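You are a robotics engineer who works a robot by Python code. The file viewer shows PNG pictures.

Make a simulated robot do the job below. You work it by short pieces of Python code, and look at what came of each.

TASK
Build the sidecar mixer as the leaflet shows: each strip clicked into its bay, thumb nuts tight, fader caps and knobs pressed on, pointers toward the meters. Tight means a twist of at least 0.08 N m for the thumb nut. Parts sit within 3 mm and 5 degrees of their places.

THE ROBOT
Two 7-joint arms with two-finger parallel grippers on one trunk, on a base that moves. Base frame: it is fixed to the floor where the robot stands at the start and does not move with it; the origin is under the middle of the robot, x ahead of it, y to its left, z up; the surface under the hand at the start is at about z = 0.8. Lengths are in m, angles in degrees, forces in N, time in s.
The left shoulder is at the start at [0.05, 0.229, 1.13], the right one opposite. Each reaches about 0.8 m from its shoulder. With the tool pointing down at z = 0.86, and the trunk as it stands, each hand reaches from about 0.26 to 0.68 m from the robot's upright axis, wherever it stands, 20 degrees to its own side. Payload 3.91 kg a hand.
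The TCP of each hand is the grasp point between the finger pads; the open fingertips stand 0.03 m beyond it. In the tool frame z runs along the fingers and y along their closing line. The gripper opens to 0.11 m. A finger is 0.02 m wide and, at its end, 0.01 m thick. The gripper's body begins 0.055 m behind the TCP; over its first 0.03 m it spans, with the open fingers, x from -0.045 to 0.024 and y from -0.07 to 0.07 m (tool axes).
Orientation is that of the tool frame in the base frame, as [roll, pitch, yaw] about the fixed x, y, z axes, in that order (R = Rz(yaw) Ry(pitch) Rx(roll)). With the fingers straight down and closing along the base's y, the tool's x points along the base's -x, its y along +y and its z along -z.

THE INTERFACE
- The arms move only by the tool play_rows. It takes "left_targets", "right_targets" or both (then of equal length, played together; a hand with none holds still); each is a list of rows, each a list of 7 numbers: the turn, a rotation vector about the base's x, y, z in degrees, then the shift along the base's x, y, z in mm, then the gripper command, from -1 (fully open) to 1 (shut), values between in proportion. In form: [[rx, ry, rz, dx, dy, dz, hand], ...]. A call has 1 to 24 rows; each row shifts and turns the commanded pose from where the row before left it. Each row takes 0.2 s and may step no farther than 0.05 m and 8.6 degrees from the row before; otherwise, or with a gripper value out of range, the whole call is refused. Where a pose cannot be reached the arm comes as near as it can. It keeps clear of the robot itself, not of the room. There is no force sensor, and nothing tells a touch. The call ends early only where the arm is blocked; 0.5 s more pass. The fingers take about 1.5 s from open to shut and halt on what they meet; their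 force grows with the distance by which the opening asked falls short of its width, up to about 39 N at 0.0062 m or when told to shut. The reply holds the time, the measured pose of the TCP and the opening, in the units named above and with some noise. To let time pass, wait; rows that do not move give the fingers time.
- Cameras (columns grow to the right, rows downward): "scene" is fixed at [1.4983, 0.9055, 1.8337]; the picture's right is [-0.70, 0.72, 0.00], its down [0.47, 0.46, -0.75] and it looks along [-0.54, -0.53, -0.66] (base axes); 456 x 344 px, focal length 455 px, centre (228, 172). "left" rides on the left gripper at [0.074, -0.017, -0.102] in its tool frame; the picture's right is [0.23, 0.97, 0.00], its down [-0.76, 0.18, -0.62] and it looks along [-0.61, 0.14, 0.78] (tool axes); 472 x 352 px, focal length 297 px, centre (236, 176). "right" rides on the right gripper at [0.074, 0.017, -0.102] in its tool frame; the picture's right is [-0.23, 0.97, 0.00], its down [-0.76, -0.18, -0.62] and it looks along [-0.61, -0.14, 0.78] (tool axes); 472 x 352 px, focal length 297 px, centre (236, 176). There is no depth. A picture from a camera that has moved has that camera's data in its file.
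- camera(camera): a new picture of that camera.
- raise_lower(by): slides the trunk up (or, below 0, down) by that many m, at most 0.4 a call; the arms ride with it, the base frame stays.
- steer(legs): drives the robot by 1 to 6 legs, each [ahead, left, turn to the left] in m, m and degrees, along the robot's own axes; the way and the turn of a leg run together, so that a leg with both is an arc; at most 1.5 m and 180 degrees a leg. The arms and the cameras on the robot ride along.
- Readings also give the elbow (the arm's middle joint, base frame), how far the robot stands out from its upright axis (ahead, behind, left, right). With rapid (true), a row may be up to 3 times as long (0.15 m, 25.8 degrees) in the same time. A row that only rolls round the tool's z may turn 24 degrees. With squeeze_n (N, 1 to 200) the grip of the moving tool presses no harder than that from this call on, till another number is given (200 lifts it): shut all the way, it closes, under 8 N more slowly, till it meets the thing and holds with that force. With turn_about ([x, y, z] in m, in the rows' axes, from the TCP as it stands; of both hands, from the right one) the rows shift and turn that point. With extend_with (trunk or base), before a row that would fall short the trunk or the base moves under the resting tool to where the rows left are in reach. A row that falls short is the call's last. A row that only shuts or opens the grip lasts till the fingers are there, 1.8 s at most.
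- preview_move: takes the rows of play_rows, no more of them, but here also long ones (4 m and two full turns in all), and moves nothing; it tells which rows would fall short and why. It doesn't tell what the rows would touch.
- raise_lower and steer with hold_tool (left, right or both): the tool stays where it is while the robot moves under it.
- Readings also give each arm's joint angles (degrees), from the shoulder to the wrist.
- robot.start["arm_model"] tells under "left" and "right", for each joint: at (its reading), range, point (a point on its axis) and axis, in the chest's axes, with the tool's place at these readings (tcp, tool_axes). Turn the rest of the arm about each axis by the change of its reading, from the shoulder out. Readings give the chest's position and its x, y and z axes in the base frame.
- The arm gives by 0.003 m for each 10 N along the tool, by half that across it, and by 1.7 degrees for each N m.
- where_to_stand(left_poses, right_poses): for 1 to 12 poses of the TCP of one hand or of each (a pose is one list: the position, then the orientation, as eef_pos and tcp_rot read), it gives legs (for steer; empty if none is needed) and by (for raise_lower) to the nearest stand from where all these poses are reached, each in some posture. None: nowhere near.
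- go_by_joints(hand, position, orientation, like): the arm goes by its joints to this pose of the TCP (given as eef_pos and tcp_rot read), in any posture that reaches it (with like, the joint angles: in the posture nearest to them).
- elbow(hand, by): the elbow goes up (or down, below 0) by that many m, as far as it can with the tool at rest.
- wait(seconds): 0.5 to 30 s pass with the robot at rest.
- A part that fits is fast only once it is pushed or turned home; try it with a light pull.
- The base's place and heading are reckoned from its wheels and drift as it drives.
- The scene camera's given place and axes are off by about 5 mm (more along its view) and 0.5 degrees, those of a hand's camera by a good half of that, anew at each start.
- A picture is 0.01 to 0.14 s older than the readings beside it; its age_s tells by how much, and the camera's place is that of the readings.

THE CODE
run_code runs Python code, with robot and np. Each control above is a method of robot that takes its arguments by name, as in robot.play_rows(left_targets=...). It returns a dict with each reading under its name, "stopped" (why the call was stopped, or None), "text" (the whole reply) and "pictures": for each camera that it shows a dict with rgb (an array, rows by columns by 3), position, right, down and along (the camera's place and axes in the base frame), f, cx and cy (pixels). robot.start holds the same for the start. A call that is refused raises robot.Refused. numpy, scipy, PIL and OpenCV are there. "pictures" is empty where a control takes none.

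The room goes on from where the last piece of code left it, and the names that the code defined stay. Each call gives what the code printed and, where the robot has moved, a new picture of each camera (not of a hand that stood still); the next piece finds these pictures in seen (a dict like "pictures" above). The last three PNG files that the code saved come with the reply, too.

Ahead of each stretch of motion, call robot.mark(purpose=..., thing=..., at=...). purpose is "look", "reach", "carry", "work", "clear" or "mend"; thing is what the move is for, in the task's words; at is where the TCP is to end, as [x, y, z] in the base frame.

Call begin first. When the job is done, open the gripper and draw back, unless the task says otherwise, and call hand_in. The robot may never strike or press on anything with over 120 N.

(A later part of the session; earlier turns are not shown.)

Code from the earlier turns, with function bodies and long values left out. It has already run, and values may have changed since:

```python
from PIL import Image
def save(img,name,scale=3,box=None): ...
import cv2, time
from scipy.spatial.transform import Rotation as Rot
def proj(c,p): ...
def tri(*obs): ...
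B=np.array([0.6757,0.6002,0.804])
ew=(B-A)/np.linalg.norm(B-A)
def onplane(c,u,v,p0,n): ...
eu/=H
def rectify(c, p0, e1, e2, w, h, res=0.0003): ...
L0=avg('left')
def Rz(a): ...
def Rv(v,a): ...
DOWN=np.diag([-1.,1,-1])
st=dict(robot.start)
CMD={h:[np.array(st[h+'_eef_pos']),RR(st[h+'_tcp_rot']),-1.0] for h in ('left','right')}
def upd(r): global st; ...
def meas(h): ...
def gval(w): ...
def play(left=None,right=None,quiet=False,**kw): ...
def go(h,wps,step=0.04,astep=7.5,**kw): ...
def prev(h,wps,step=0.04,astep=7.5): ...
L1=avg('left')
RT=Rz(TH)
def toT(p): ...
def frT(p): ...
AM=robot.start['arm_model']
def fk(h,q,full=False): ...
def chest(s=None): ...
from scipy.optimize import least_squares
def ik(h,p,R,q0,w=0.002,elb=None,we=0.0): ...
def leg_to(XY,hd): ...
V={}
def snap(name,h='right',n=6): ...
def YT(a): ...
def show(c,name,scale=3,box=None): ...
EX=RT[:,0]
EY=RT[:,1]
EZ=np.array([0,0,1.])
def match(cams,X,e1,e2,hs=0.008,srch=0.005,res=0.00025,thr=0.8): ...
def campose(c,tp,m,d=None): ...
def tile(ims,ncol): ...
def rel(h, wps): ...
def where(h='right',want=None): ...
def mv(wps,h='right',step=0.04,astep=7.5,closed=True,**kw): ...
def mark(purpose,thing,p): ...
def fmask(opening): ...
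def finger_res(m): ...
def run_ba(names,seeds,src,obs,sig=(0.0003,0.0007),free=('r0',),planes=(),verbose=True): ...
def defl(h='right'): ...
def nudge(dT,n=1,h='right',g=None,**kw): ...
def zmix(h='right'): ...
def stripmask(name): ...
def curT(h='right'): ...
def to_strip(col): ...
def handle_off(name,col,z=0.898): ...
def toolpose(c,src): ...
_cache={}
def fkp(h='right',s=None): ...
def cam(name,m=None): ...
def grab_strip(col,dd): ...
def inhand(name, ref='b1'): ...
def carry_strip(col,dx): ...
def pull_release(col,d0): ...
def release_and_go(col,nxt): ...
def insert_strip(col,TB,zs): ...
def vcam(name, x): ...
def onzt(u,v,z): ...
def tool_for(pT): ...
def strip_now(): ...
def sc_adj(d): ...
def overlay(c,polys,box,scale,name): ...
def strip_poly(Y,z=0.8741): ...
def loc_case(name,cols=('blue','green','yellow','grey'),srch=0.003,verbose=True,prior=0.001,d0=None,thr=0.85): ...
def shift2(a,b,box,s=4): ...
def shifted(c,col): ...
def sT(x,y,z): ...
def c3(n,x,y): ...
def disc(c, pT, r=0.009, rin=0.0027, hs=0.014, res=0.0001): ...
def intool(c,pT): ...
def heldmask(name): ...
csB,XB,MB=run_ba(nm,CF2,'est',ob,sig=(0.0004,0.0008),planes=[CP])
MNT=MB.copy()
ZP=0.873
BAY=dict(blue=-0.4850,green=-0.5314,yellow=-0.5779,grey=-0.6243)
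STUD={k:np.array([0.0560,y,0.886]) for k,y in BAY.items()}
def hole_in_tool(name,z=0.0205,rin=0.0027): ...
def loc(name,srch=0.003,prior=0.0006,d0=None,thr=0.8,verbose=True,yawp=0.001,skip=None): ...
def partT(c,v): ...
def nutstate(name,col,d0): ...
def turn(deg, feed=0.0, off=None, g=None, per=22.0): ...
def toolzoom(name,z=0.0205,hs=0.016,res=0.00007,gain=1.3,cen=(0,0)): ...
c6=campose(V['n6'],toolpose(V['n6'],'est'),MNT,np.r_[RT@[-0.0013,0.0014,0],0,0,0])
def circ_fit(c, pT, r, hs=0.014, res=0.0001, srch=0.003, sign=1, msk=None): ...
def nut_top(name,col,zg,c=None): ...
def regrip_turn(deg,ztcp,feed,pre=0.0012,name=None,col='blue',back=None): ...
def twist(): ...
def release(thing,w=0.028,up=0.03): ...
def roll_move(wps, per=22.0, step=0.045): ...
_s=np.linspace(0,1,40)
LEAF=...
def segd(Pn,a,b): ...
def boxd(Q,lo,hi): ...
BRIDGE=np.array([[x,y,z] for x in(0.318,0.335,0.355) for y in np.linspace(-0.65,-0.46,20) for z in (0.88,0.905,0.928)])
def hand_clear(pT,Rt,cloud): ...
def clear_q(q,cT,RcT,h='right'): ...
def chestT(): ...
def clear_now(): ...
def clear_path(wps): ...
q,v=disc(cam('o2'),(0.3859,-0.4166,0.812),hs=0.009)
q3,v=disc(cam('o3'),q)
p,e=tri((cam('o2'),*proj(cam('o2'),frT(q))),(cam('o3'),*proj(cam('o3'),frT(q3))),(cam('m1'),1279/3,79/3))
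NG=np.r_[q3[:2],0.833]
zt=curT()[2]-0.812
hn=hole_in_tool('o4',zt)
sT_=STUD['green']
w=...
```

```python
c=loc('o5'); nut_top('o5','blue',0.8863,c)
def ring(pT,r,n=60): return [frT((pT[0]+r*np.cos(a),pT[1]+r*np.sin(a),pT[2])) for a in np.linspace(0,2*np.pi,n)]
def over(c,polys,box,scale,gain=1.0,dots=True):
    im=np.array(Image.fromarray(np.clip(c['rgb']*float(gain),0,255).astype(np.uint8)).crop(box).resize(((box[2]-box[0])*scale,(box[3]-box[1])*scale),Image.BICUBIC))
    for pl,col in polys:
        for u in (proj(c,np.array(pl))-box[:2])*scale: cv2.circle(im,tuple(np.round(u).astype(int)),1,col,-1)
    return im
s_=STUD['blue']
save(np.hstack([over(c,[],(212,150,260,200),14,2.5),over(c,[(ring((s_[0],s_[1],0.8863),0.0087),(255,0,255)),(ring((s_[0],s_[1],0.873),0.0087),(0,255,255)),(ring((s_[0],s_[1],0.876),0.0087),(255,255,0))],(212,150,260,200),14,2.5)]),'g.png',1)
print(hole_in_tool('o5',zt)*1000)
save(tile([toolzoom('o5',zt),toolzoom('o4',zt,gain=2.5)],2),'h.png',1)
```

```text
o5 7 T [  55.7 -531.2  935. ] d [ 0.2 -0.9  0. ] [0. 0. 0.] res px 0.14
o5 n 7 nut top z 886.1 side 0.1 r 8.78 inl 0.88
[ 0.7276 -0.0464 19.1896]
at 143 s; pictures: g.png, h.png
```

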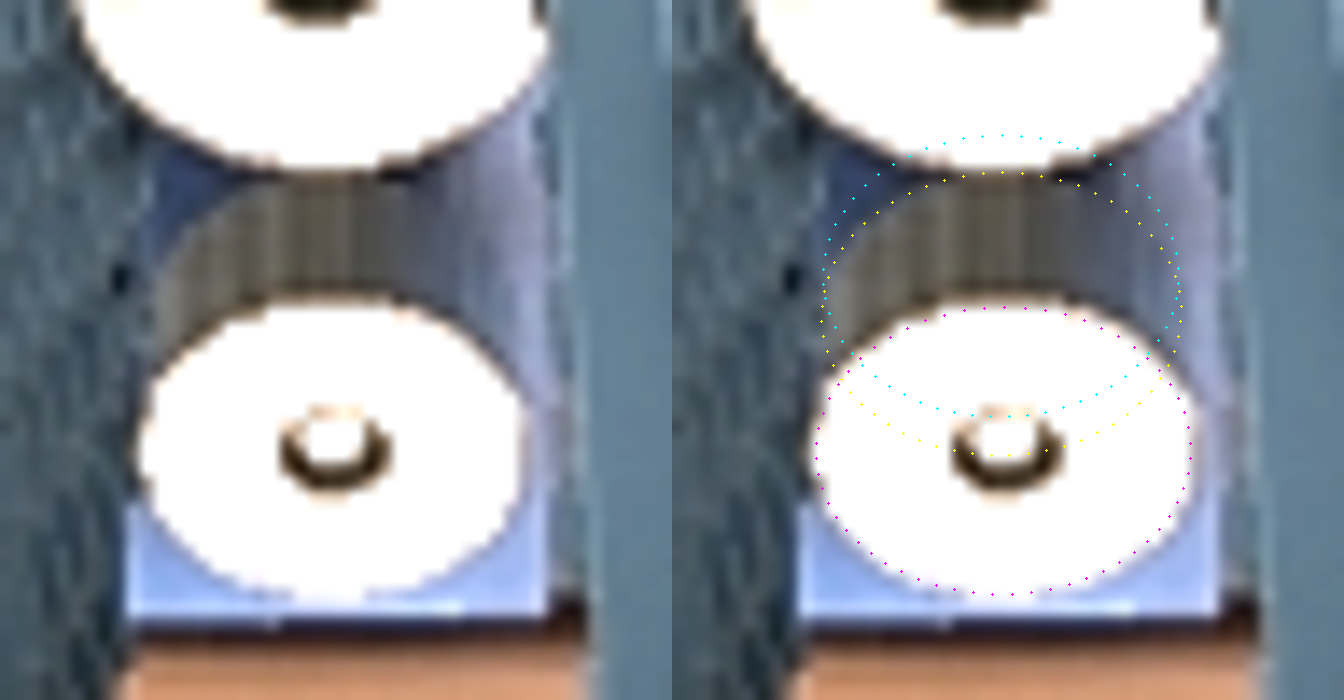

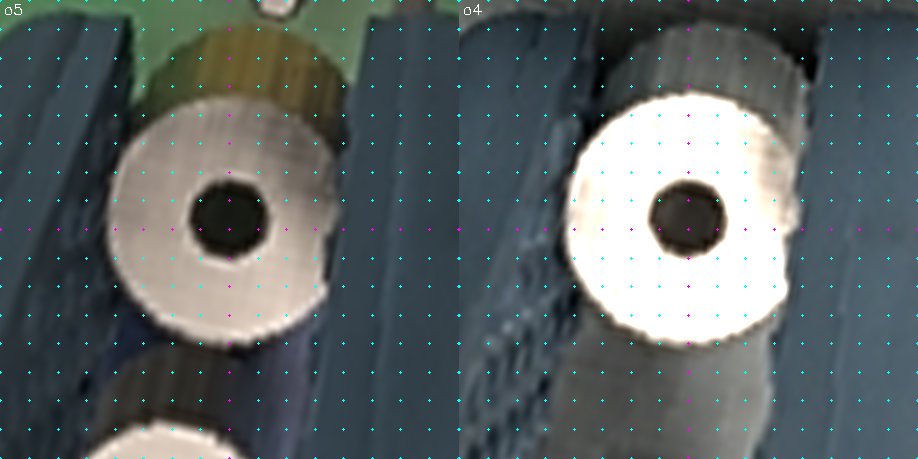

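```python
c3_=cam('o3')
for uv in [(503,160),(497,80),(490,5)]: print(toT(onplane(c3_,uv[0]/3,uv[1]/3,frT((0,-0.4466,0)),EY)))
# red knob: side stripe, top and foot
pk,e=tri((cam('o2'),770/3,200/3),(c3_,711/3,540/3),(cam('m1'),1260/3,195/3)); print('stripe top',toT(pk),e)
pb,e=tri((cam('o2'),771/3,180/3),(c3_,713/3,491/3),(cam('m1'),1241/3,180/3)); print('stripe foot',toT(pb),e)
save(np.hstack([over(c3_,[],(205,95,265,205),10,2.2),over(cam('m3'),[],(205,70,265,180),10,2.2)]),'g.png',1)
save(np.hstack([over(V['a0'],[],(325,92,360,122),18,1.5),over(L0,[],(260,126,295,156),18,1.5)]),'h.png',1)
save(rectify(L1,B+eu*0.185-ew*0.105,-ew,-eu,0.04,0.03,0.00005),'i.png',1)
```

```text
[ 0.3493 -0.4466  0.8083]
[ 0.3388 -0.4466  0.8056]
[ 0.3293 -0.4466  0.8042]
stripe top [ 0.4154 -0.4146  0.8178] [array([ 0.7, -0.9]), array([-1.1, -0.6]), array([0.1, 1. ])]
stripe foot [ 0.4153 -0.4136  0.803 ] [array([ 0.5, -1.2]), array([-0.3,  0.4]), array([-0.4,  0.7])]
at 143 s; pictures: g.png, h.png, i.png
```

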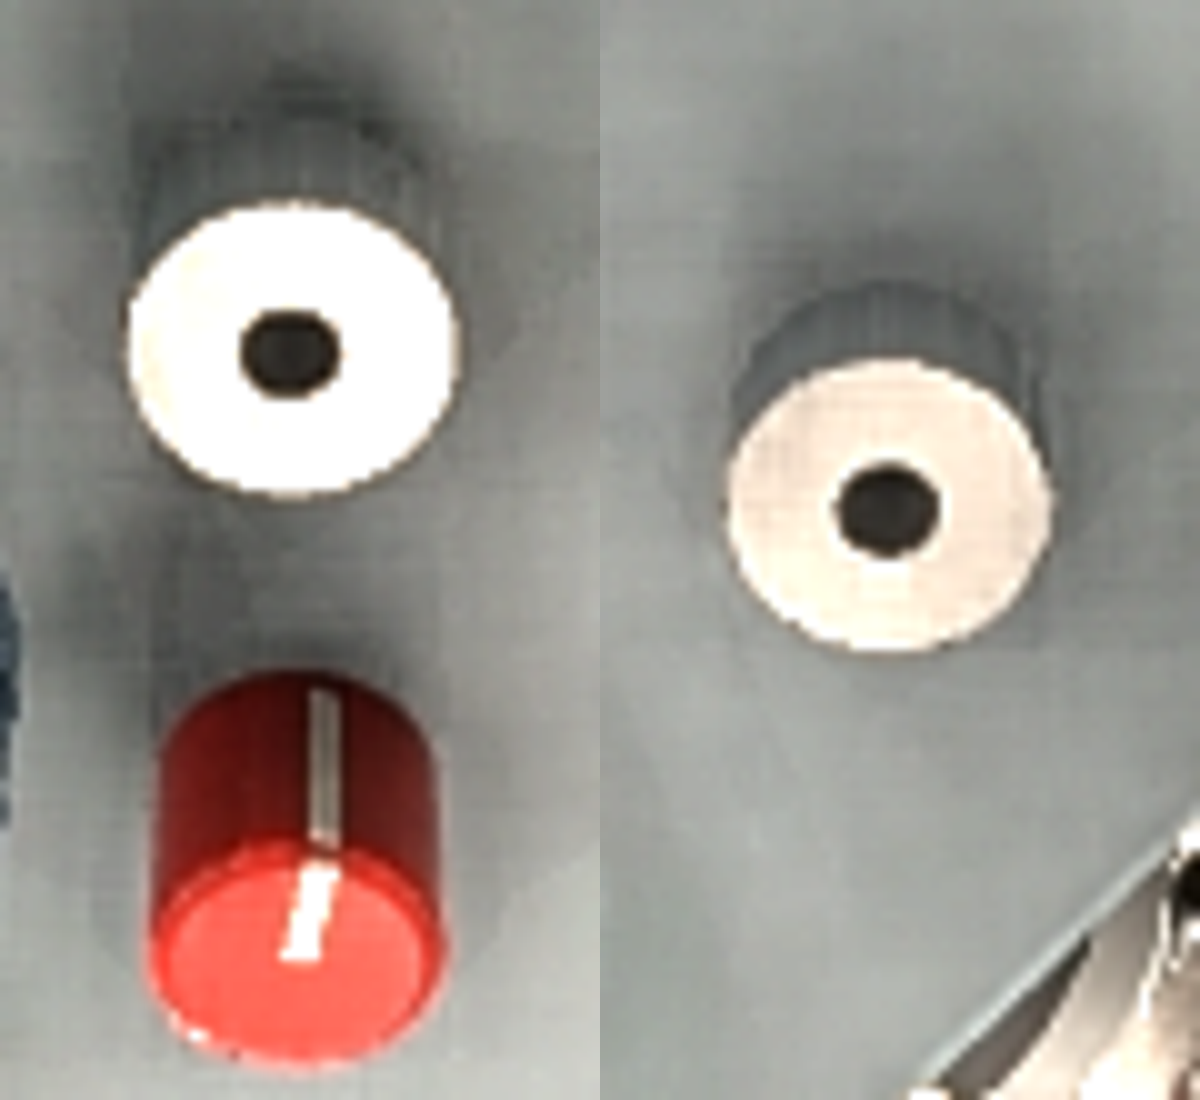

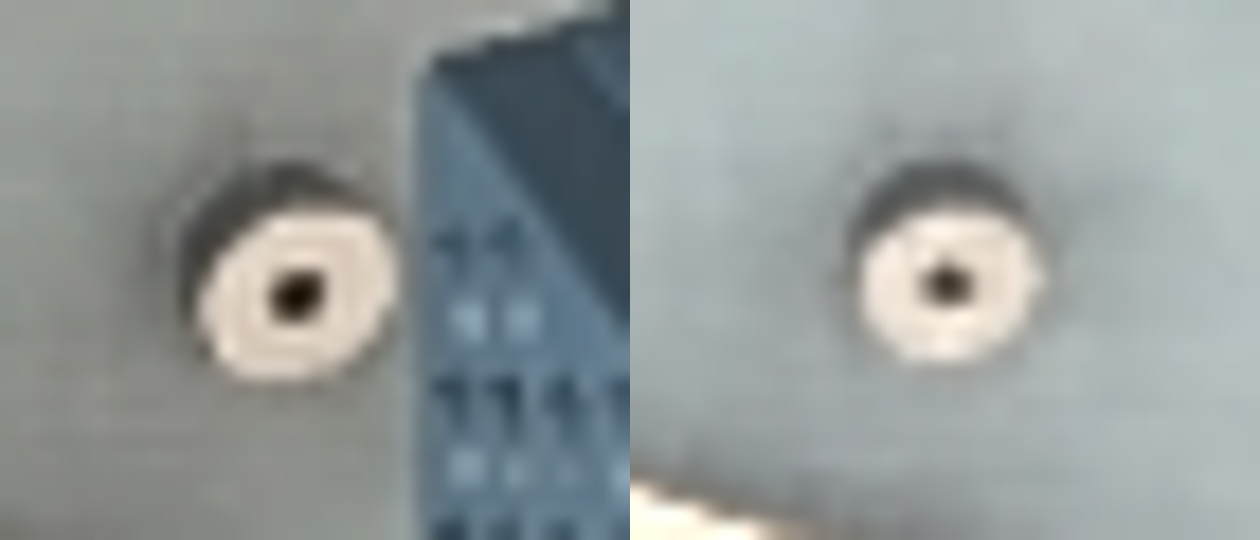

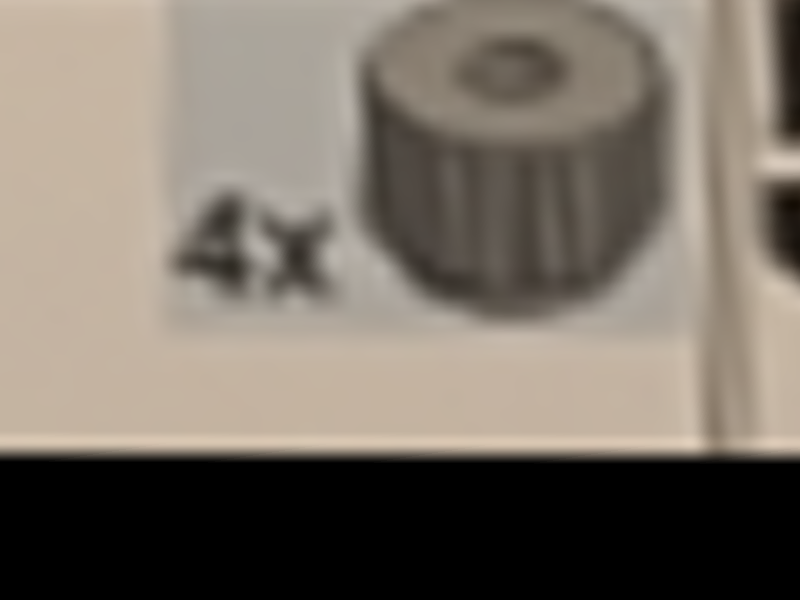

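```python
def yaw_now():
    R=RT.T@fkp()[1]@DOWN.T; return np.degrees(np.arctan2(R[1,0],R[0,0]))
def align_to(tag,off,target,yaw=None,n=2,maskf=None,c=None,locf=None,step=0.006):
    # move so that the point off (tool frame) comes to target (table frame), hand upright
    p,R=c['tp']; Rd=YT(yaw_now() if yaw is None else yaw); pd=frT(target)-Rd@off
    go('right',[dict(p=CMD['right'][0]+(pd-p),R=Rd@R.T@CMD['right'][1],step=step,astep=6)],quiet=True)
    snap(tag); V[tag]['mask']=(maskf or heldmask)(tag); c=(locf or loc)(tag,verbose=False)
    e=partT(c,off)-target; print(tag,'n',c['n'],'err mm',np.round(e*1000,2),end=' '); where(); return c,e
def seat_nut(col,tag,c):
    s_=STUD[col]; tgt=np.r_[s_[:2],0.9005]
    c,e=align_to(tag+'1',hn,tgt,c=c)
    if np.hypot(*e[:2])>0.0006:
        c,e=align_to(tag+'2',hn,tgt,c=c)
    if np.hypot(*e[:2])>0.0008: return False
    mark('work','thumb nut',frT(np.r_[s_[:2],0.906])); d0=defl()
    nudge((-0.7*e[0],-0.7*e[1],0.8875-(tgt[2]+e[2])),3)
    snap(tag+'3'); V[tag+'3']['mask']=heldmask(tag+'3'); z=nut_top(tag+'3',col,0.8895); print('defl',np.round((defl()-d0)*1000,1),'in hand',np.round((hole_in_tool(tag+'3',hn[2])-hn)*1000,1))
    return z<0.8905
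ok=seat_nut('green','o6',c); print(ok)
if ok:
    a=165-st['right_joint angles'][6]; turn(a,0.0006,hn,per=23.5); snap('o7'); V['o7']['mask']=heldmask('o7'); nut_top('o7','green',0.889); print(a,twist(),st['stopped']); where()
    save(tile([toolzoom(k) for k in ('o63','o7')],2),'g.png',1)
```

```text
o61 n 5 err mm [-0.51 -0.35 -0.2 ] T mm [  55.9 -530.2  919.2] yaw 101.96 tiltY -0.16 tiltX -0.09 open 16.1 q [  70   53  -74  138  -98   99 -154] t 143.6 
o62 n 5 err mm [-0.26 -0.41 -1.1 ] T mm [  55.  -530.3  919.2] yaw 101.94 tiltY -0.22 tiltX 0.02 open 16.1 q [  70   53  -74  138  -98   99 -154] t 144.1 
o63 n 3 nut top z 889.5 side 0.1 r 8.71 inl 0.86
defl [ 0.6 -0.4  1.8] in hand [-0.6 -0.2  0. ]
True
o7 n 5 nut top z 888.7 side 0.2 r 8.66 inl 0.82
319.1 -0.0026949970954251584 None
T mm [  54.9 -531.8  906.6] yaw 143.02 tiltY 0.21 tiltX -0.15 open 16.5 q [  58   52  -64  138 -103  104  163] t 148.4
at 148 s; pictures: scene, right, g.png
```

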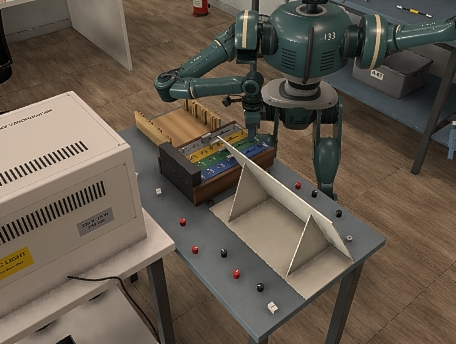

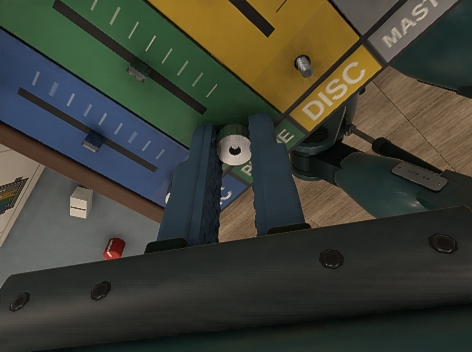

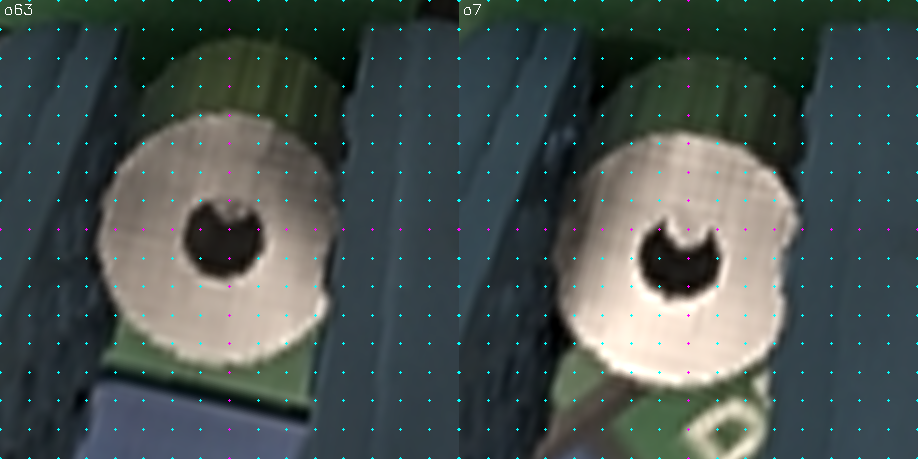

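```python
def stroke(col,tag,deg,zg,ztcp=0.9065,q0=-152):
    p=CMD['right'][0]; tc_=loc(tag+'_prev',verbose=False) if False else None
    go('right',[dict(p=p+[0,0,0.0007],n=1,g=gval(0.0245)),dict(n=1)],quiet=True)
    turn(-(st['right_joint angles'][6]-q0),0,None,per=23.5)
    snap(tag+'a'); V[tag+'a']['mask']=heldmask(tag+'a'); c=loc(tag+'a',verbose=False); za=nut_top(tag+'a',col,zg,c)
    e=toT(c['tp'][0])-np.r_[STUD[col][:2],ztcp]; e=np.clip(e,-0.002,0.002)
    go('right',[dict(p=CMD['right'][0]-RT@(0.8*e),n=1,g=1.0),dict(n=1)],quiet=True,squeeze_n=15); t0_=twist()
    turn(deg,0.0007,None,per=23.5); tw=twist()
    snap(tag+'c'); V[tag+'c']['mask']=heldmask(tag+'c'); zc=nut_top(tag+'c',col,za-0.0007)
    print('   centring',np.round(e*1000,1),'twist before %.2f after %.2f'%(t0_,tw),'q',st['right_joint angles'],'elbow z %.3f'%st['right_elbow'][2],st['stopped'])
    return za,zc
def run_down(col,tag,n=4,deg=315):
    z=0.8888
    for i in range(n):
        za,z=stroke(col,'%s_%d'%(tag,i),deg,z)
        if st['stopped'] or (za-z<0.0003 and i<n-1): print('check'); break
run_down('green','o8')
```

```text
o8_0a n 3 nut top z 888.5 side 0.1 r 8.70 inl 0.97
o8_0c n 5 nut top z 888.1 side 0.1 r 8.73 inl 0.80
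   centring [-0.1 -0.2  0.1] twist before -0.16 after -0.47 q [57.0, 51.4, -63.9, 138.1, -104.1, 104.0, 163.5] elbow z 1.027 None
o8_1a n 3 nut top z 888.0 side 0.1 r 8.71 inl 0.98
o8_1c n 5 nut top z 887.4 side 0.2 r 8.70 inl 0.86
   centring [ 0.2  0.4 -0.1] twist before -0.32 after -0.41 q [57.8, 51.5, -64.6, 138.1, -103.6, 103.7, 163.5] elbow z 1.027 None
o8_2a n 3 nut top z 887.0 side 0.2 r 8.73 inl 0.97
o8_2c n 5 nut top z 886.5 side 0.1 r 8.73 inl 0.79
   centring [-0.3 -0.9 -1.1] twist before -0.12 after -0.04 q [58.0, 51.4, -64.7, 138.0, -103.6, 103.9, 163.2] elbow z 1.031 None
o8_3a n 3 nut top z 886.2 side 0.3 r 8.74 inl 1.00
o8_3c n 5 nut top z 886.2 side 0.2 r 8.75 inl 0.87
   centring [ 0.5  0.5 -0.9] twist before 0.07 after 0.00 q [57.2, 51.1, -64.1, 138.1, -104.1, 104.6, 163.0] elbow z 1.025 None
at 182 s; pictures: scene
```

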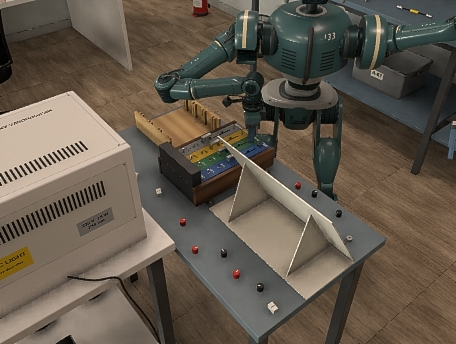

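```python
def fkf(h,q):
    m=AM[h]; R=np.eye(3); t=np.zeros(3); pts=[]; axs=[]
    for i in range(7):
        a=_AX[h][i]; p=_PT[h][i]; pts.append(R@p+t); axs.append(R@a)
        th=np.radians(q[i]-m['at'][i]); K=_K[h][i]; Ri=np.eye(3)+np.sin(th)*K+(1-np.cos(th))*K@K
        t=t+R@(p-Ri@p); R=R@Ri
    return R@np.array(m['tcp'])+t,R@np.array(m['tool_axes']).T,np.array(pts),np.array(axs)
_AX={h:[np.array(a)/np.linalg.norm(a) for a in AM[h]['axis']] for h in AM}; _PT={h:[np.array(a) for a in AM[h]['point']] for h in AM}
_K={h:[np.array([[0,-a[2],a[1]],[a[2],0,-a[0]],[-a[1],a[0],0]]) for a in _AX[h]] for h in AM}
def ik4(h,w,q0,up=True,elb=None):
    # first four joints: wrist point at w (chest frame), elbow as high as the limits allow
    lo,hi=np.array(AM[h]['range']).T[:,:4]
    def f(x):
        pts=fkf(h,np.r_[x,0,0,0])[2]
        return np.r_[(pts[5]-w)*100,(0.5-pts[3][2])*0.3 if elb is None else (pts[3]-elb)*0.5]
    r=least_squares(f,np.clip(q0[:4],lo+2.1,hi-2.1),bounds=(lo+2,hi-2),max_nfev=60)
    pts=fkf(h,np.r_[r.x,0,0,0])[2]; return r.x,np.linalg.norm(pts[5]-w),pts
FAR=dict(red1=(0.423,-0.4155),red2=(0.458,-0.304),red3=(0.427,-0.167),blk1=(0.409,-0.244),blk2=(0.4055,-0.096),cap3=(0.42,-0.033))
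NEAR=dict(nutA=(0.09,-0.061,.833),nutB=(0.09,-0.168,.833),red0=(0.044,-0.317,.835),blk0=(0.046,-0.258,.835),blk4=(0.04,-0.143,.835),cap0=(0.093,-0.374,.833),studM=(0.056,-0.624,.907),gainM=(0.274,-0.624,.91),gainMic=(0.274,-0.485,.91))
def eval_stand(X_,Y_,hd,zc=1.28,q0=(0,120,0,60),h='right'):
    c=np.array([X_,Y_,zc]); Rb=Rz(hd); print('stand',X_,Y_,hd,'shoulder',np.round(c+Rb@_PT[h][1],3))
    for k,v in list(FAR.items())+list(NEAR.items()):
        w=np.array([v[0],v[1],(v[2] if len(v)>2 else 0.835)+0.19])
        q,e,pts=ik4(h,Rb.T@(w-c),np.array(q0,float)); W=pts@Rb.T+c
        print('  %-8s'%k,np.round(q).astype(int),'miss %.0f'%(e*1000),'fore %.0f'%((segd(LEAF,W[3],W[5])-0.036)*1000),np.round(W[3],2))
for s_ in [(-0.25,-0.15,60),(-0.245,-0.2,75)]: eval_stand(*s_)
p,e=tri((cam('n2'),1190/3,88/3),(cam('o5'),1167/3,130/3),(cam('n7'),990/3,362/3)); cp,cR=chest(); print('knee',cR.T@(p-cp)+[0,0,cp[2]],e)
```

```text
stand -0.25 -0.15 60 shoulder [-0.027 -0.221  1.28 ]
  red1     [-64  92 -16  58] miss 0 fore 49 [ 0.25 -0.37  1.26]
  red2     [  56   84 -116   58] miss 0 fore 62 [ 0.26 -0.34  1.24]
  red3     [ 41  79 -82  70] miss 0 fore 44 [ 0.26 -0.32  1.22]
  blk1     [  74   87 -129   76] miss 0 fore 43 [ 0.25 -0.35  1.26]
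  blk2     [  63   72 -106   72] miss 0 fore 40 [ 0.27 -0.28  1.22]
  cap3     [ 45  61 -70  60] miss 0 fore 22 [ 0.26 -0.25  1.17]
  nutA     [ 41  64 -95 123] miss 0 fore 59 [ 0.26 -0.27  1.16]
  nutB     [  43   78 -112  131] miss 0 fore 85 [ 0.26 -0.33  1.21]
  red0     [-64  85 -35 133] miss 0 fore 128 [ 0.23 -0.4   1.25]
  blk0     [  20   83 -110  136] miss 0 fore 108 [ 0.24 -0.36  1.23]
  blk4     [  46   67 -117  134] miss 0 fore 72 [ 0.26 -0.28  1.18]
  cap0     [  41   98 -143  124] miss 0 fore 110 [ 0.23 -0.4   1.29]
  studM    [168 145 -18  84] miss 41 fore 116 [ 0.1  -0.37  1.04]
  gainM    [  13   94 -145   66] miss 0 fore 124 [ 0.23 -0.39  1.29]
  gainMic  [  25  115 -117   96] miss 0 fore 41 [ 0.19 -0.41  1.38]
stand -0.245 -0.2 75 shoulder [-0.011 -0.211  1.28 ]
  red1     [  39   91 -145   62] miss 0 fore 62 [ 0.29 -0.3   1.27]
  red2     [-45  94 -43  63] miss 0 fore 84 [ 0.29 -0.28  1.27]
  red3     [-62 101 -11  75] miss 0 fore 71 [ 0.3  -0.24  1.29]
  blk1     [-48 102 -39  80] miss 0 fore 61 [ 0.3  -0.24  1.3 ]
  blk2     [  66   85 -118   77] miss 0 fore 53 [ 0.3  -0.26  1.25]
  cap3     [ 46  77 -87  67] miss 0 fore 52 [ 0.29 -0.23  1.22]
  nutA     [ 41  72 -98 126] miss 0 fore 61 [ 0.29 -0.21  1.19]
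  nutB     [  64   78 -143  133] miss 0 fore 76 [ 0.3  -0.23  1.23]
  red0     [-64  77 -41 133] miss 0 fore 103 [ 0.26 -0.35  1.23]
  blk0     [-57  75 -35 136] miss 0 fore 97 [ 0.26 -0.35  1.22]
  blk4     [  31   72 -105  135] miss 0 fore 63 [ 0.28 -0.23  1.18]
  cap0     [-64  86 -52 124] miss 0 fore 89 [ 0.28 -0.32  1.25]
  studM    [117 113  89  91] miss 0 fore 126 [ 0.22 -0.4   1.22]
  gainM    [-62  78 -89  66] miss 0 fore 93 [ 0.26 -0.36  1.24]
  gainMic  [  41  121 -145   97] miss 0 fore 41 [ 0.22 -0.39  1.38]
knee [0.153  0.0933 0.4448] [array([ 0.2, -0.6]), array([-0. ,  0.2]), array([-0.2,  0.2])]
at 182 s; pictures: none, as the robot has not moved
```

```python
def sweep(h,w,swv):
    # all shoulder/elbow solutions with the wrist at w and the elbow swivelled swv degrees from straight up
    S_=_PT[h][1]; lo,hi=np.array(AM[h]['range']).T[:,:4]; out=[]
    d=np.linalg.norm(w-S_)
    q4s=np.linspace(2,144,143)
    if h not in _D4: _D4[h]=np.array([np.linalg.norm(fkf(h,[0,0,0,a,0,0,0])[2][5]-S_) for a in q4s])
    D=_D4[h]; k0=np.argmax(D)
    if d>D.max() or d<D.min(): return []
    q4=np.interp(-d,-D[k0:],q4s[k0:]); pts=fkf(h,[0,0,0,q4,0,0,0])[2]
    u0=(pts[5]-S_)/d; e0=pts[3]-S_; e0-=u0*(e0@u0); e0/=np.linalg.norm(e0)
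    u=(w-S_)/d; e=EZ-u*u[2]; e/=np.linalg.norm(e); e=Rv(u,swv)@e
    Rs=np.stack([u,e,np.cross(u,e)],1)@np.stack([u0,e0,np.cross(u0,e0)],1).T
    ax=fkf(h,[0,0,0,0,0,0,0])[3][:3]
    M=np.stack([ax[0],ax[1],np.cross(ax[0],ax[1])],1); s3=np.sign(ax[2]@M[:,2])
    a=Rot.from_matrix(M.T@Rs@M).as_euler('XYZ',degrees=True)
    for b in (a,[a[0]+180,180-a[1],a[2]+180]):
        b=(np.array(b)+180)%360-180; q=np.r_[b[0],b[1],s3*b[2],q4]
        if np.all(q>=lo+1) and np.all(q<=hi-1): out.append(q)
    return out
_D4={}
def eval_stand(X_,Y_,hd,zc=1.28,h='right',items=None,sw=range(-90,91,15)):
    c=np.array([X_,Y_,zc]); Rb=Rz(hd); print('stand',X_,Y_,hd,'shoulder',np.round(c+Rb@_PT[h][1],3))
    for k,v in (items or list(FAR.items())+list(NEAR.items())):
        w=np.array([v[0],v[1],(v[2] if len(v)>2 else 0.835)+0.19]); s_=''
        for s in sw:
            for q in sweep(h,Rb.T@(w-c),s):
                W=fkf(h,np.r_[q,0,0,0])[2]@Rb.T+c
                s_+=' %d%s:%.0f'%(s,'A' if q[1]<90 else 'B',(segd(LEAF,W[3],W[5])-0.036)*1000)
        print('  %-8s'%k,s_)
print(fkf('right',[0]*7)[2],fkf('right',[0]*7)[3])
eval_stand(-0.25,-0.15,60); eval_stand(-0.245,-0.25,85); eval_stand(-0.245,-0.2,-75,h='left')
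```

```text
[[ 0.05   -0.1646  0.    ]
 [ 0.05   -0.229   0.    ]
 [ 0.05   -0.229  -0.093 ]
 [ 0.07   -0.2289 -0.31  ]
 [ 0.05   -0.229  -0.406 ]
 [ 0.05   -0.2289 -0.6099]
 [ 0.05   -0.2289 -0.6649]] [[ 0.     -1.      0.    ]
 [-1.      0.      0.0001]
 [-0.0001  0.     -1.    ]
 [ 0.     -1.      0.    ]
 [-0.     -0.     -1.    ]
 [ 0.0001 -1.     -0.    ]
 [ 0.0001  0.     -1.    ]]
stand -0.25 -0.15 60 shoulder [-0.027 -0.221  1.28 ]
  red1      -90A:12 -75A:31 -60A:44 15B:47 60A:15 75A:1 90A:-14 90B:-14
  red2      -90A:15 -75A:36 -60A:53 30A:65 45A:54 60A:39 75A:21 90A:2
  red3      -90A:-8 -75A:14 -60A:32 -45A:46 45A:55 60A:43 75A:25 90A:3
  blk1      -90A:-7 -75A:15 -60A:33 -45A:45 45A:41 60A:28 75A:10 90A:-11
  blk2      -90A:-20 -75A:-2 -60A:14 -45A:28 45A:47 60A:39 75A:24 90A:3
  cap3      -90A:-17 -75A:-1 -60A:14 -45A:28 45A:51 60A:44 75A:30 90A:11
  nutA      60A:80 75A:66 90A:53
  nutB      45A:85 60A:88 75A:98 90A:113
  red0     
  blk0      0A:107 15A:127
  blk4      60A:78 75A:70 90A:69
  cap0      -30A:109 -30B:109
  studM     -75A:143 -75B:143 -60B:183
  gainM     -45B:124 30B:168 45B:169 60B:170 75B:169
  gainMic   -90A:19 -75A:27 -60A:34 -45A:39 -45B:39 -30A:41 -30B:41 -15B:41 0B:41 15B:41 30B:41 45B:41 60B:41
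stand -0.245 -0.25 85 shoulder [-0.013 -0.22   1.28 ]
  red1      -30B:62 60B:19 75B:4 90A:-12
  red2      -90A:18 -15A:84 -15B:84 60B:44 75A:25 75B:25 90A:3 90B:3
  red3      -90A:-6 -75A:17 -60A:36 -45A:51 0B:71 15A:71 15B:71 30B:68 75A:30 90A:5 90B:5
  blk1      -90A:-5 -75A:19 -60A:37 -45A:50 -30A:57 -15A:61 -15B:61 0A:61 0B:61 15B:59 30B:54 45B:45 60B:31 75B:13 90A:-10 90B:-10
  blk2      -90A:-20 -75A:-1 -60A:17 -45A:32 15B:57 30B:57 60A:44 75A:29 90A:6
  cap3      -90A:-17 -75A:1 -60A:17 -45A:31 45A:58 60A:51 75A:37 90A:16
  nutA      -60A:113 60A:74 75A:59 90A:44
  nutB      -90A:113 30A:78 45A:75 60A:77 75A:86 90A:109
  red0      -60A:74 -45A:92 -45B:92
  blk0      -30A:76 -15A:87 -15B:87
  blk4      45A:84 60A:69 75A:59 75B:59 90A:54
  cap0      -60A:73
  studM     -90A:99 -90B:99 -75B:140 -60B:182
  gainM     -90A:60 -90B:61 -75A:84 -75B:84 -60B:106
  gainMic   -60A:34 -60B:34
stand -0.245 -0.2 -75 shoulder [-0.011 -0.189  1.28 ]
  red1      -90A:19 -75A:37 -60A:50 -45A:57 45A:28 60A:14 75A:-1 90A:-16
  red2      -90A:21 -75A:45 -60A:62 -45A:74 45A:57 60A:41 75A:22 90A:1
  red3      -90A:-3 -90B:-3 -75A:21 -30B:65 -15A:71 -15B:71 0B:73 45A:59 60A:46 75A:26 90A:2
  blk1      -90A:-1 -75A:23 -60A:41 -30B:59 -15B:61 45A:42 60A:28 75A:9 90A:-13
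  blk2      -90A:-18 -90B:-18 -75B:3 -60B:21 -45B:36 -30B:47 -15B:54 0A:58 0B:57 15A:59 15B:59 30A:57 45A:52 60A:43 75A:26 90A:3
  cap3      -90A:-16 -90B:-16 -75B:3 -60B:21 0B:62 15A:65 15B:65 75A:37 90A:15
  nutA      45A:83
  nutB      0A:82
  red0      -90A:44 -75A:62 -60A:82
  blk0      -90A:59 -75A:60 -60A:67 -45A:78
  blk4      15A:96 15B:96 30A:80
  cap0      -90A:41 -75A:59 -60A:77
  studM     -90A:107 -75A:144 -60A:181 -45A:215
  gainM     -90A:63 -75A:83 -60A:102 -45A:119 45A:164 60A:164 75A:163 90A:160
  gainMic   -90A:18 -75A:27 -60A:34 -30B:41 -15B:41 45A:41 60A:41 75A:41 90A:41
at 182 s; pictures: none, as the robot has not moved
```

```python
def axis_for(sh,hd,h): return np.array(sh)-(Rz(hd)@_PT[h][1])[:2]
def eval2(sh,hd,zc,h,items):
    ax=axis_for(sh,hd,h); c=np.r_[ax,zc]; Rb=Rz(hd); sg=1 if h=='right' else -1
    print(h,'axis',np.round(ax,3),'hd',hd,'zc',zc)
    for k,v in items:
        w=np.array([v[0],v[1],(v[2] if len(v)>2 else 0.835)+0.19]); s_=''
        for s in (30,45,60,75,90,110,130,150):
            for q in sweep(h,Rb.T@(w-c),sg*s):
                if q[0]<0: continue
                W=fkf(h,np.r_[q,0,0,0])[2]@Rb.T+c
                s_+=' %d:%.0f(%d,%d,%d)'%(s,(segd(LEAF,W[3],W[5])-0.036)*1000,q[0],q[1],abs(q[2]))
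        print('  %-7s'%k,s_)
ALL=dict(FAR); ALL.update(NEAR); ALL.update(gainPh=(0.274,-0.531,.91),gainDi=(0.274,-0.578,.91),toneM=(0.231,-0.624,.91),toneMic=(0.231,-0.485,.91),levMic=(0.109,-0.485,.907),studD=(0.056,-0.578,.907))
it=lambda s: [(k,ALL[k]) for k in s.split()]
eval2((-0.13,-0.5),35,1.22,'right',it('nutA nutB studD studM red0 red1 gainM gainDi'))
eval2((-0.04,-0.32),50,1.25,'right',it('red1 red2 red3 blk1 blk2 cap3 blk0 blk4 gainMic gainPh gainM toneM toneMic'))
eval2((-0.027,-0.11),-60,1.25,'left',it('red2 red3 blk1 blk2 cap3 blk0 blk4 cap0 gainMic gainPh toneM levMic'))
```

```text
right axis [-0.302 -0.341] hd 35 zc 1.22
  nutA     45:113(92,-5,138) 60:113(86,0,126) 75:113(79,4,113) 90:113(71,6,100) 110:113(60,6,82) 130:113(50,3,64) 150:113(41,-2,47)
  nutB     45:113(98,9,141) 60:113(91,17,129) 75:113(81,23,115) 90:104(69,26,100) 110:97(53,26,79) 130:106(39,21,59) 150:113(27,12,42)
  studD    30:233(0,120,61) 45:233(29,115,81) 60:233(61,116,105) 75:233(88,121,122) 90:233(106,130,132) 110:233(124,143,137)
  studM    30:262(17,122,80) 45:262(43,122,96) 60:262(68,125,110) 75:262(88,131,120) 90:262(104,139,126)
  red0     60:143(93,37,138) 75:135(80,46,122) 90:134(61,51,101) 110:139(34,49,70) 130:149(13,40,45) 150:154(0,26,28)
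  red1     45:16(81,38,132) 60:17(77,41,115) 75:17(71,42,97) 90:17(65,42,78) 110:15(57,39,54) 130:10(52,35,32) 150:2(49,29,11)
  gainM    60:173(11,99,43) 75:173(92,96,114) 150:173(0,37,36)
  gainDi   75:128(91,92,113) 150:128(3,36,29)
right axis [-0.248 -0.211] hd 50 zc 1.25
  red1     45:39(92,85,142) 150:-28(0,37,40)
  red2     45:55(84,68,134) 60:40(64,72,102) 75:21(40,71,67) 90:-1(23,67,38) 110:-31(14,58,12) 130:-33(13,48,5) 150:-34(16,38,20)
  red3     45:49(87,53,138) 60:39(76,57,116) 75:23(62,59,90) 90:1(47,58,65) 110:-32(33,51,36) 130:-34(27,42,14) 150:-34(25,32,3)
  blk1     45:42(93,65,143) 60:31(74,71,114) 75:13(46,71,75) 90:-10(23,67,42) 110:-33(11,56,15) 130:-33(9,44,2) 150:-35(12,32,16)
  blk2     45:37(87,43,137) 60:30(78,48,118) 75:17(67,50,97) 90:-1(56,50,75) 110:-31(43,45,48) 130:-35(35,37,25) 150:-34(31,28,6)
  cap3     45:26(80,31,133) 60:20(75,34,116) 75:11(69,36,99) 90:-1(63,36,81) 110:-20(55,33,58) 130:-34(50,29,36) 150:-35(46,23,16)
  blk0     60:82(68,66,137) 75:85(31,73,97) 90:114(168,110,129)
  blk4     60:99(86,34,143) 75:71(74,44,128) 90:41(56,50,108) 110:40(28,51,77) 130:72(4,43,50)
  gainMic  30:41(28,117,90) 45:41(53,119,104) 60:41(75,123,114) 75:41(93,128,119) 90:41(109,135,122) 110:41(126,143,122)
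  gainPh   30:83(37,119,100) 45:83(58,122,109) 60:83(77,127,115) 75:83(93,132,118) 90:83(108,138,119) 110:83(125,145,117)
  gainM    30:173(50,121,115) 45:173(67,126,118) 60:173(81,131,118) 75:173(95,136,117) 90:173(107,140,114)
  toneM    30:181(53,127,118) 45:181(67,133,120) 60:181(81,138,119) 75:181(93,143,117)
  toneMic  30:59(34,121,98) 45:59(57,124,109) 60:59(76,129,117) 75:59(92,135,120) 90:59(106,142,122)
left axis [-0.25  -0.181] hd -60 zc 1.25
  red2     45:57(81,55,132) 60:47(71,58,110) 75:32(59,59,86) 90:12(47,57,62) 110:-17(36,52,35) 130:-35(31,44,13) 150:-34(30,36,5)
  red3     60:41(50,82,89) 75:21(4,77,32) 150:-35(4,34,31)
  blk1     45:48(93,67,144) 60:39(72,73,111) 75:22(40,73,68) 90:-2(18,68,36) 110:-33(8,57,10) 130:-35(7,45,5) 150:-36(10,33,19)
  blk2     130:-32(164,138,145)
  cap3     30:50(158,82,137) 45:39(71,95,122) 110:-10(149,128,144) 130:-24(160,138,136)
  blk0     60:86(83,47,144) 75:61(67,57,125) 90:35(42,62,96) 110:37(6,57,56)
  blk4     45:76(61,73,139) 60:79(4,78,78)
  cap0     60:89(88,39,135) 75:64(74,47,117) 90:36(56,50,95) 110:20(31,48,64) 130:40(13,38,41) 150:81(2,24,24)
  gainMic  45:36(102,34,143) 60:31(94,40,126) 75:24(83,44,107) 90:17(70,45,86) 110:8(54,42,59) 130:4(42,34,36) 150:7(36,23,17)
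  gainPh   45:61(97,27,140) 60:52(90,32,124) 75:41(82,35,106) 90:30(72,36,88) 110:18(60,34,63) 130:14(50,27,41) 150:21(44,19,22)
  toneM    45:118(87,8,136) 60:109(84,11,121) 75:100(80,13,106) 90:92(75,13,90) 110:87(69,12,70) 130:87(64,9,50) 150:93(60,5,30)
  levMic   45:142(106,22,143) 60:128(97,30,129) 75:108(85,36,113) 90:76(72,38,94) 110:35(53,36,69) 130:41(38,29,47) 150:70(27,17,30)
at 182 s; pictures: none, as the robot has not moved
```

```python
release('thumb nut',0.030)
mark('reach','thumb nut',frT((0.09,-0.168,0.833)))
p=curT()
play(right=roll_move([(p+[0,0,0.012],0,None),(p+[0.008,0.005,0.04],110,None),((0.075,-0.515,0.965),125,gval(0.036))],per=20),quiet=True,rapid=True); where()
snap('p0'); show(V['p0'],'g.png')
def resync():
    _cache.clear()
    for h in ('left','right'):
        p,R=fkp(h) if h=='right' else meas(h); CMD[h][0]=p.copy(); CMD[h][1]=R.copy()
r=upd(robot.raise_lower(by=0.11)); print(r['stopped'],r['chest position']); resync(); where()
lg=leg_to((-0.25,-0.21),18); print(lg)
```

```text
T mm [  75.6 -516.5  965.5] yaw 18.47 tiltY -0.07 tiltX -0.20 open 36.3 q [ 77  52 -70 134 -89 103 -73] t 185.7 
None [0.189, 0.0395, 1.239]
T mm [  75.3 -515.5 1074.7] yaw 18.26 tiltY -0.10 tiltX -0.10 open 36.3 q [ 78  52 -71 134 -89 102 -72] t 187.6 
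[0.2422393713155719, 0.3385384609677594, -27.7]
at 188 s; pictures: scene, right, left, g.png
```

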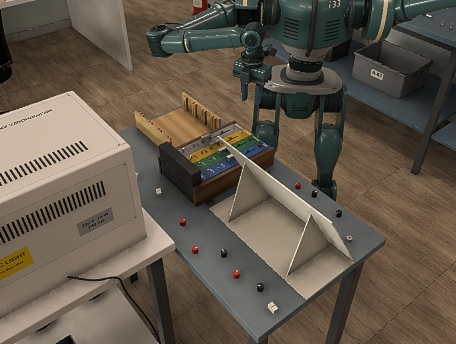

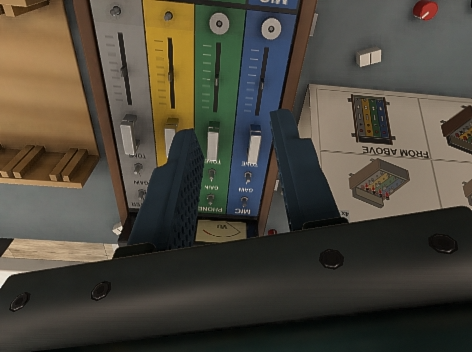

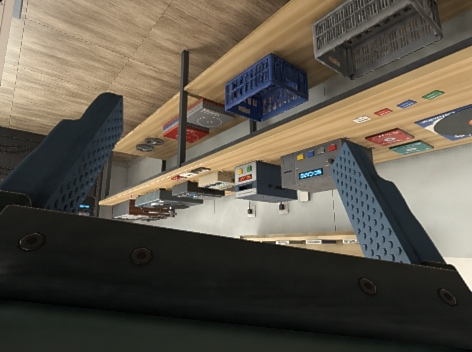

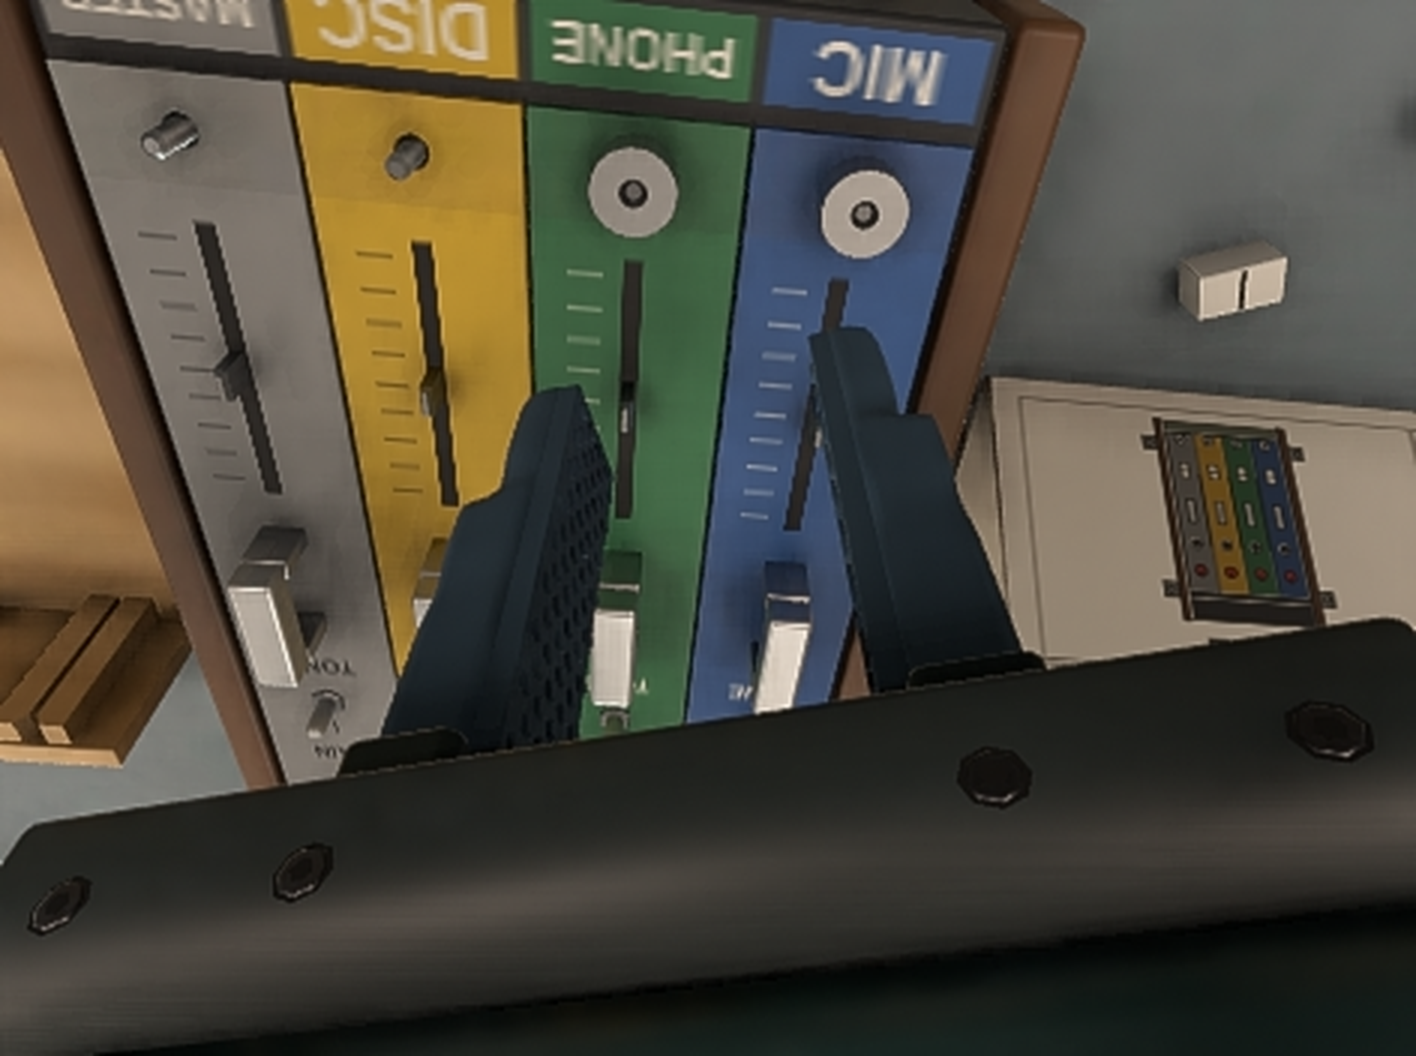

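```python
snap('p1')
for k in ('p0','p1','o1','o0'): V[k]['mask']=fmask(V[k]['st']['right_opening'])
nm=['m0','j1','j2','j3','j5','grey_q','n1','n2','n6','n7','o1','o5','o7','p0','p1']
cs={k:(csB[k] if k in csB else cam(k)) for k in nm}; cs['n6']=c6
CF=[];CP=[]
for col,Y in BAY.items():
    for (x,dy,hs) in [(0.076,0,0.005),(0.083,-0.0105,0.0055),(0.099,-0.0105,0.0055),(0.124,-0.0105,0.0055),(0.139,-0.0105,0.0055),(0.147,0,0.005),(0.214,0.005,0.005),(0.214,-0.005,0.005),(0.257,0.005,0.005),(0.257,-0.005,0.005),(0.298,0.006,0.005),(0.298,-0.006,0.005)]:
        CP.append(len(CF)); CF.append((frT((x,Y+dy,ZP)),EX,EY,hs))
    for x in (0.1605,0.1945): CF.append((frT((x,Y,0.8968)),EX,EY,0.0045))
    for dy in (-0.007,0.007): CF.append((frT((0.034,Y+dy,0.8705)),EX,EY,0.006))
ob=[match(cs,*s,srch=0.003,thr=0.8) for s in CF]
t0=time.time(); csB,XB,MB=run_ba(nm,CF,'est',ob,sig=(0.0006,0.0008),planes=[CP],verbose=False)
CF2=[(XB.get(i,s[0]) if np.linalg.norm(XB.get(i,s[0])-s[0])<0.004 else s[0],)+s[1:] for i,s in enumerate(CF)]
ob=[match(csB,*s,srch=0.0015,thr=0.85) for s in CF2]
csB,XB,MB=run_ba(nm,CF2,'est',ob,sig=(0.0006,0.0008),planes=[CP]); print(time.time()-t0,len(XB),len(CF))
print('was',MNT[:3]*1000,np.degrees(MNT[3:]))
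print([ (i,np.round(toT(x)[2]*1000,1)) for i,x in XB.items() if i not in CP])
```

```text
est cost 105.6 nobs 221 med px 0.038256306564505856 mount mm [1.9653 0.7177 1.8195] deg [-0.0874  0.0567  0.0377] finger [-0.1  0.7 -0.   1.1  0.4  0.1  0.3  0.7 -0.5 -0.2  0.2 -0.1 -0.1 -0.4]
   m0 12 [-0.53 -0.14 -0.47] [ 0.   -0.01 -0.03]
   j1 16 [-0.51  0.46  0.37] [ 0.02 -0.01  0.  ]
   j2 14 [0.04 0.18 0.13] [ 0.01 -0.01  0.02]
   j3 14 [-0.43 -0.22 -0.17] [-0.03 -0.01  0.02]
   j5 10 [ 0.25  0.65 -0.37] [-0.03 -0.    0.  ]
   grey_q 11 [-0.19  0.3  -0.09] [ 0.04  0.01 -0.08]
   n1 22 [-0.   -0.33 -0.35] [-0.    0.01  0.02]
   n2 10 [ 1.06 -0.65  0.05] [ 0.   -0.01 -0.01]
   n6 12 [-0.54  0.15  0.67] [-0.02 -0.01  0.06]
   n7 7 [ 0.79 -0.18  0.18] [ 0.   -0.01  0.05]
   o1 20 [0.01 0.53 0.84] [-0.02  0.   -0.03]
   o5 16 [ 0.43 -0.62 -0.18] [-0.  0.  0.]
   o7 11 [ 0.93 -0.11  0.42] [-0.01  0.01  0.01]
   p0 21 [-0.14  0.53 -0.31] [ 0.03  0.01 -0.2 ]
   p1 25 [-0.32 -0.57 -0.27] [-0.01  0.05  0.01]
planes [np.float64(0.875)]
30.026460886001587 48 64
was [1.5385 0.3842 1.8953] [-0.2112  0.1346  0.0401]
[(12, np.float64(898.0)), (13, np.float64(898.5)), (14, np.float64(871.9)), (15, np.float64(871.9)), (28, np.float64(899.1)), (29, np.float64(899.3)), (30, np.float64(872.1)), (31, np.float64(872.1)), (44, np.float64(898.8)), (45, np.float64(898.2)), (46, np.float64(872.0)), (47, np.float64(871.9)), (60, np.float64(898.6))]
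at 188 s; pictures: none, as the robot has not moved
```

```python
from scipy.sparse import lil_matrix
TOFF=np.zeros(3)
def ba2(names,seeds,obs,planes,x_m,sig=(0.0005,0.0008)):
    tps={n_:toolpose(V[n_],'est') for n_ in names}
    idx=[i for i,o in enumerate(obs) if len(o)>1]; nv=len(names); X0=np.array([seeds[i][0] for i in idx])
    pl=[[idx.index(i) for i in g if i in idx] for g in planes]
    oi={n_:[j for j,i in enumerate(idx) if n_ in obs[i]] for n_ in names}; ou={n_:np.array([obs[idx[j]][n_] for j in oi[n_]]).reshape(-1,2) for n_ in names}
    def cams(x): return {n_:campose(V[n_],(tps[n_][0]+tps[n_][1]@np.r_[x[6:8],0],tps[n_][1]),x[:6],x[8+6*k:14+6*k]) for k,n_ in enumerate(names)}
    def f(x):
        cs=cams(x); X=x[8+6*nv:].reshape(-1,3); r=[]
        for n_ in names: r.append(((proj(cs[n_],X[oi[n_]])-ou[n_])/0.12).ravel())
        r.append(x[:8]/np.r_[[0.003]*3,[0.005]*3,0.002,0.002]); r.append(finger_res(x[:6])/0.3)
        for k,n_ in enumerate(names): r.append(x[8+6*k:14+6*k]/np.r_[[sig[0]]*3,[sig[1]]*3])
        for g in pl: r.append((X[g,2]-X[g,2].mean())/0.0001)
        return np.concatenate(r)
    r=least_squares(f,np.r_[x_m,0,0,np.zeros(6*nv),X0.ravel()],loss='soft_l1',f_scale=1.5,x_scale=0.001,max_nfev=30); x=r.x
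    sg=np.sqrt(np.diag(np.linalg.pinv(r.jac.T@r.jac)))
    print('cost',round(r.cost,1),'mount',x[:3]*1000,np.degrees(x[3:6]),'toff',x[6:8]*1000,'+-',sg[6:8]*1000)
    print(np.round(x[8:8+6*nv].reshape(-1,6)[:,:3]@RT*1000,1).tolist())
    Xr=x[8+6*nv:].reshape(-1,3); print('planes',[round(Xr[g,2].mean(),4) for g in pl],'+-',sg[8+6*nv+2]*1000)
    return cams(x),dict(zip(idx,Xr)),x[:6],np.r_[x[6:8],0]
HP=[i for i in range(64) if i%16 in(12,13)]; LP=[i for i in range(64) if i%16 in(14,15)]
csB,XB,MB,TO=ba2(nm,CF2,ob,[CP,LP],MB)
```

```text
cost 162.5 mount [1.6088 0.7843 2.2384] [-0.0794  0.0318  0.1147] toff [ 1.0925 -0.0657] +- [0.2113 0.2043]
[[-0.3, -0.5, -0.4], [-0.4, 0.1, 0.4], [0.3, -0.1, 0.1], [-0.1, -0.5, -0.2], [0.5, 0.4, -0.4], [0.1, -0.0, -0.2], [-0.3, 0.1, -0.3], [0.5, -0.1, 0.0], [-0.2, 0.0, 0.6], [-0.1, 0.0, 0.1], [0.3, 0.3, 0.8], [-0.1, -0.2, -0.2], [-0.0, 0.1, 0.4], [0.0, 0.6, -0.3], [-0.0, -0.5, -0.2]]
planes [np.float64(0.8745), np.float64(0.8714)] +- 0.4123574641656201
at 188 s; pictures: none, as the robot has not moved
```

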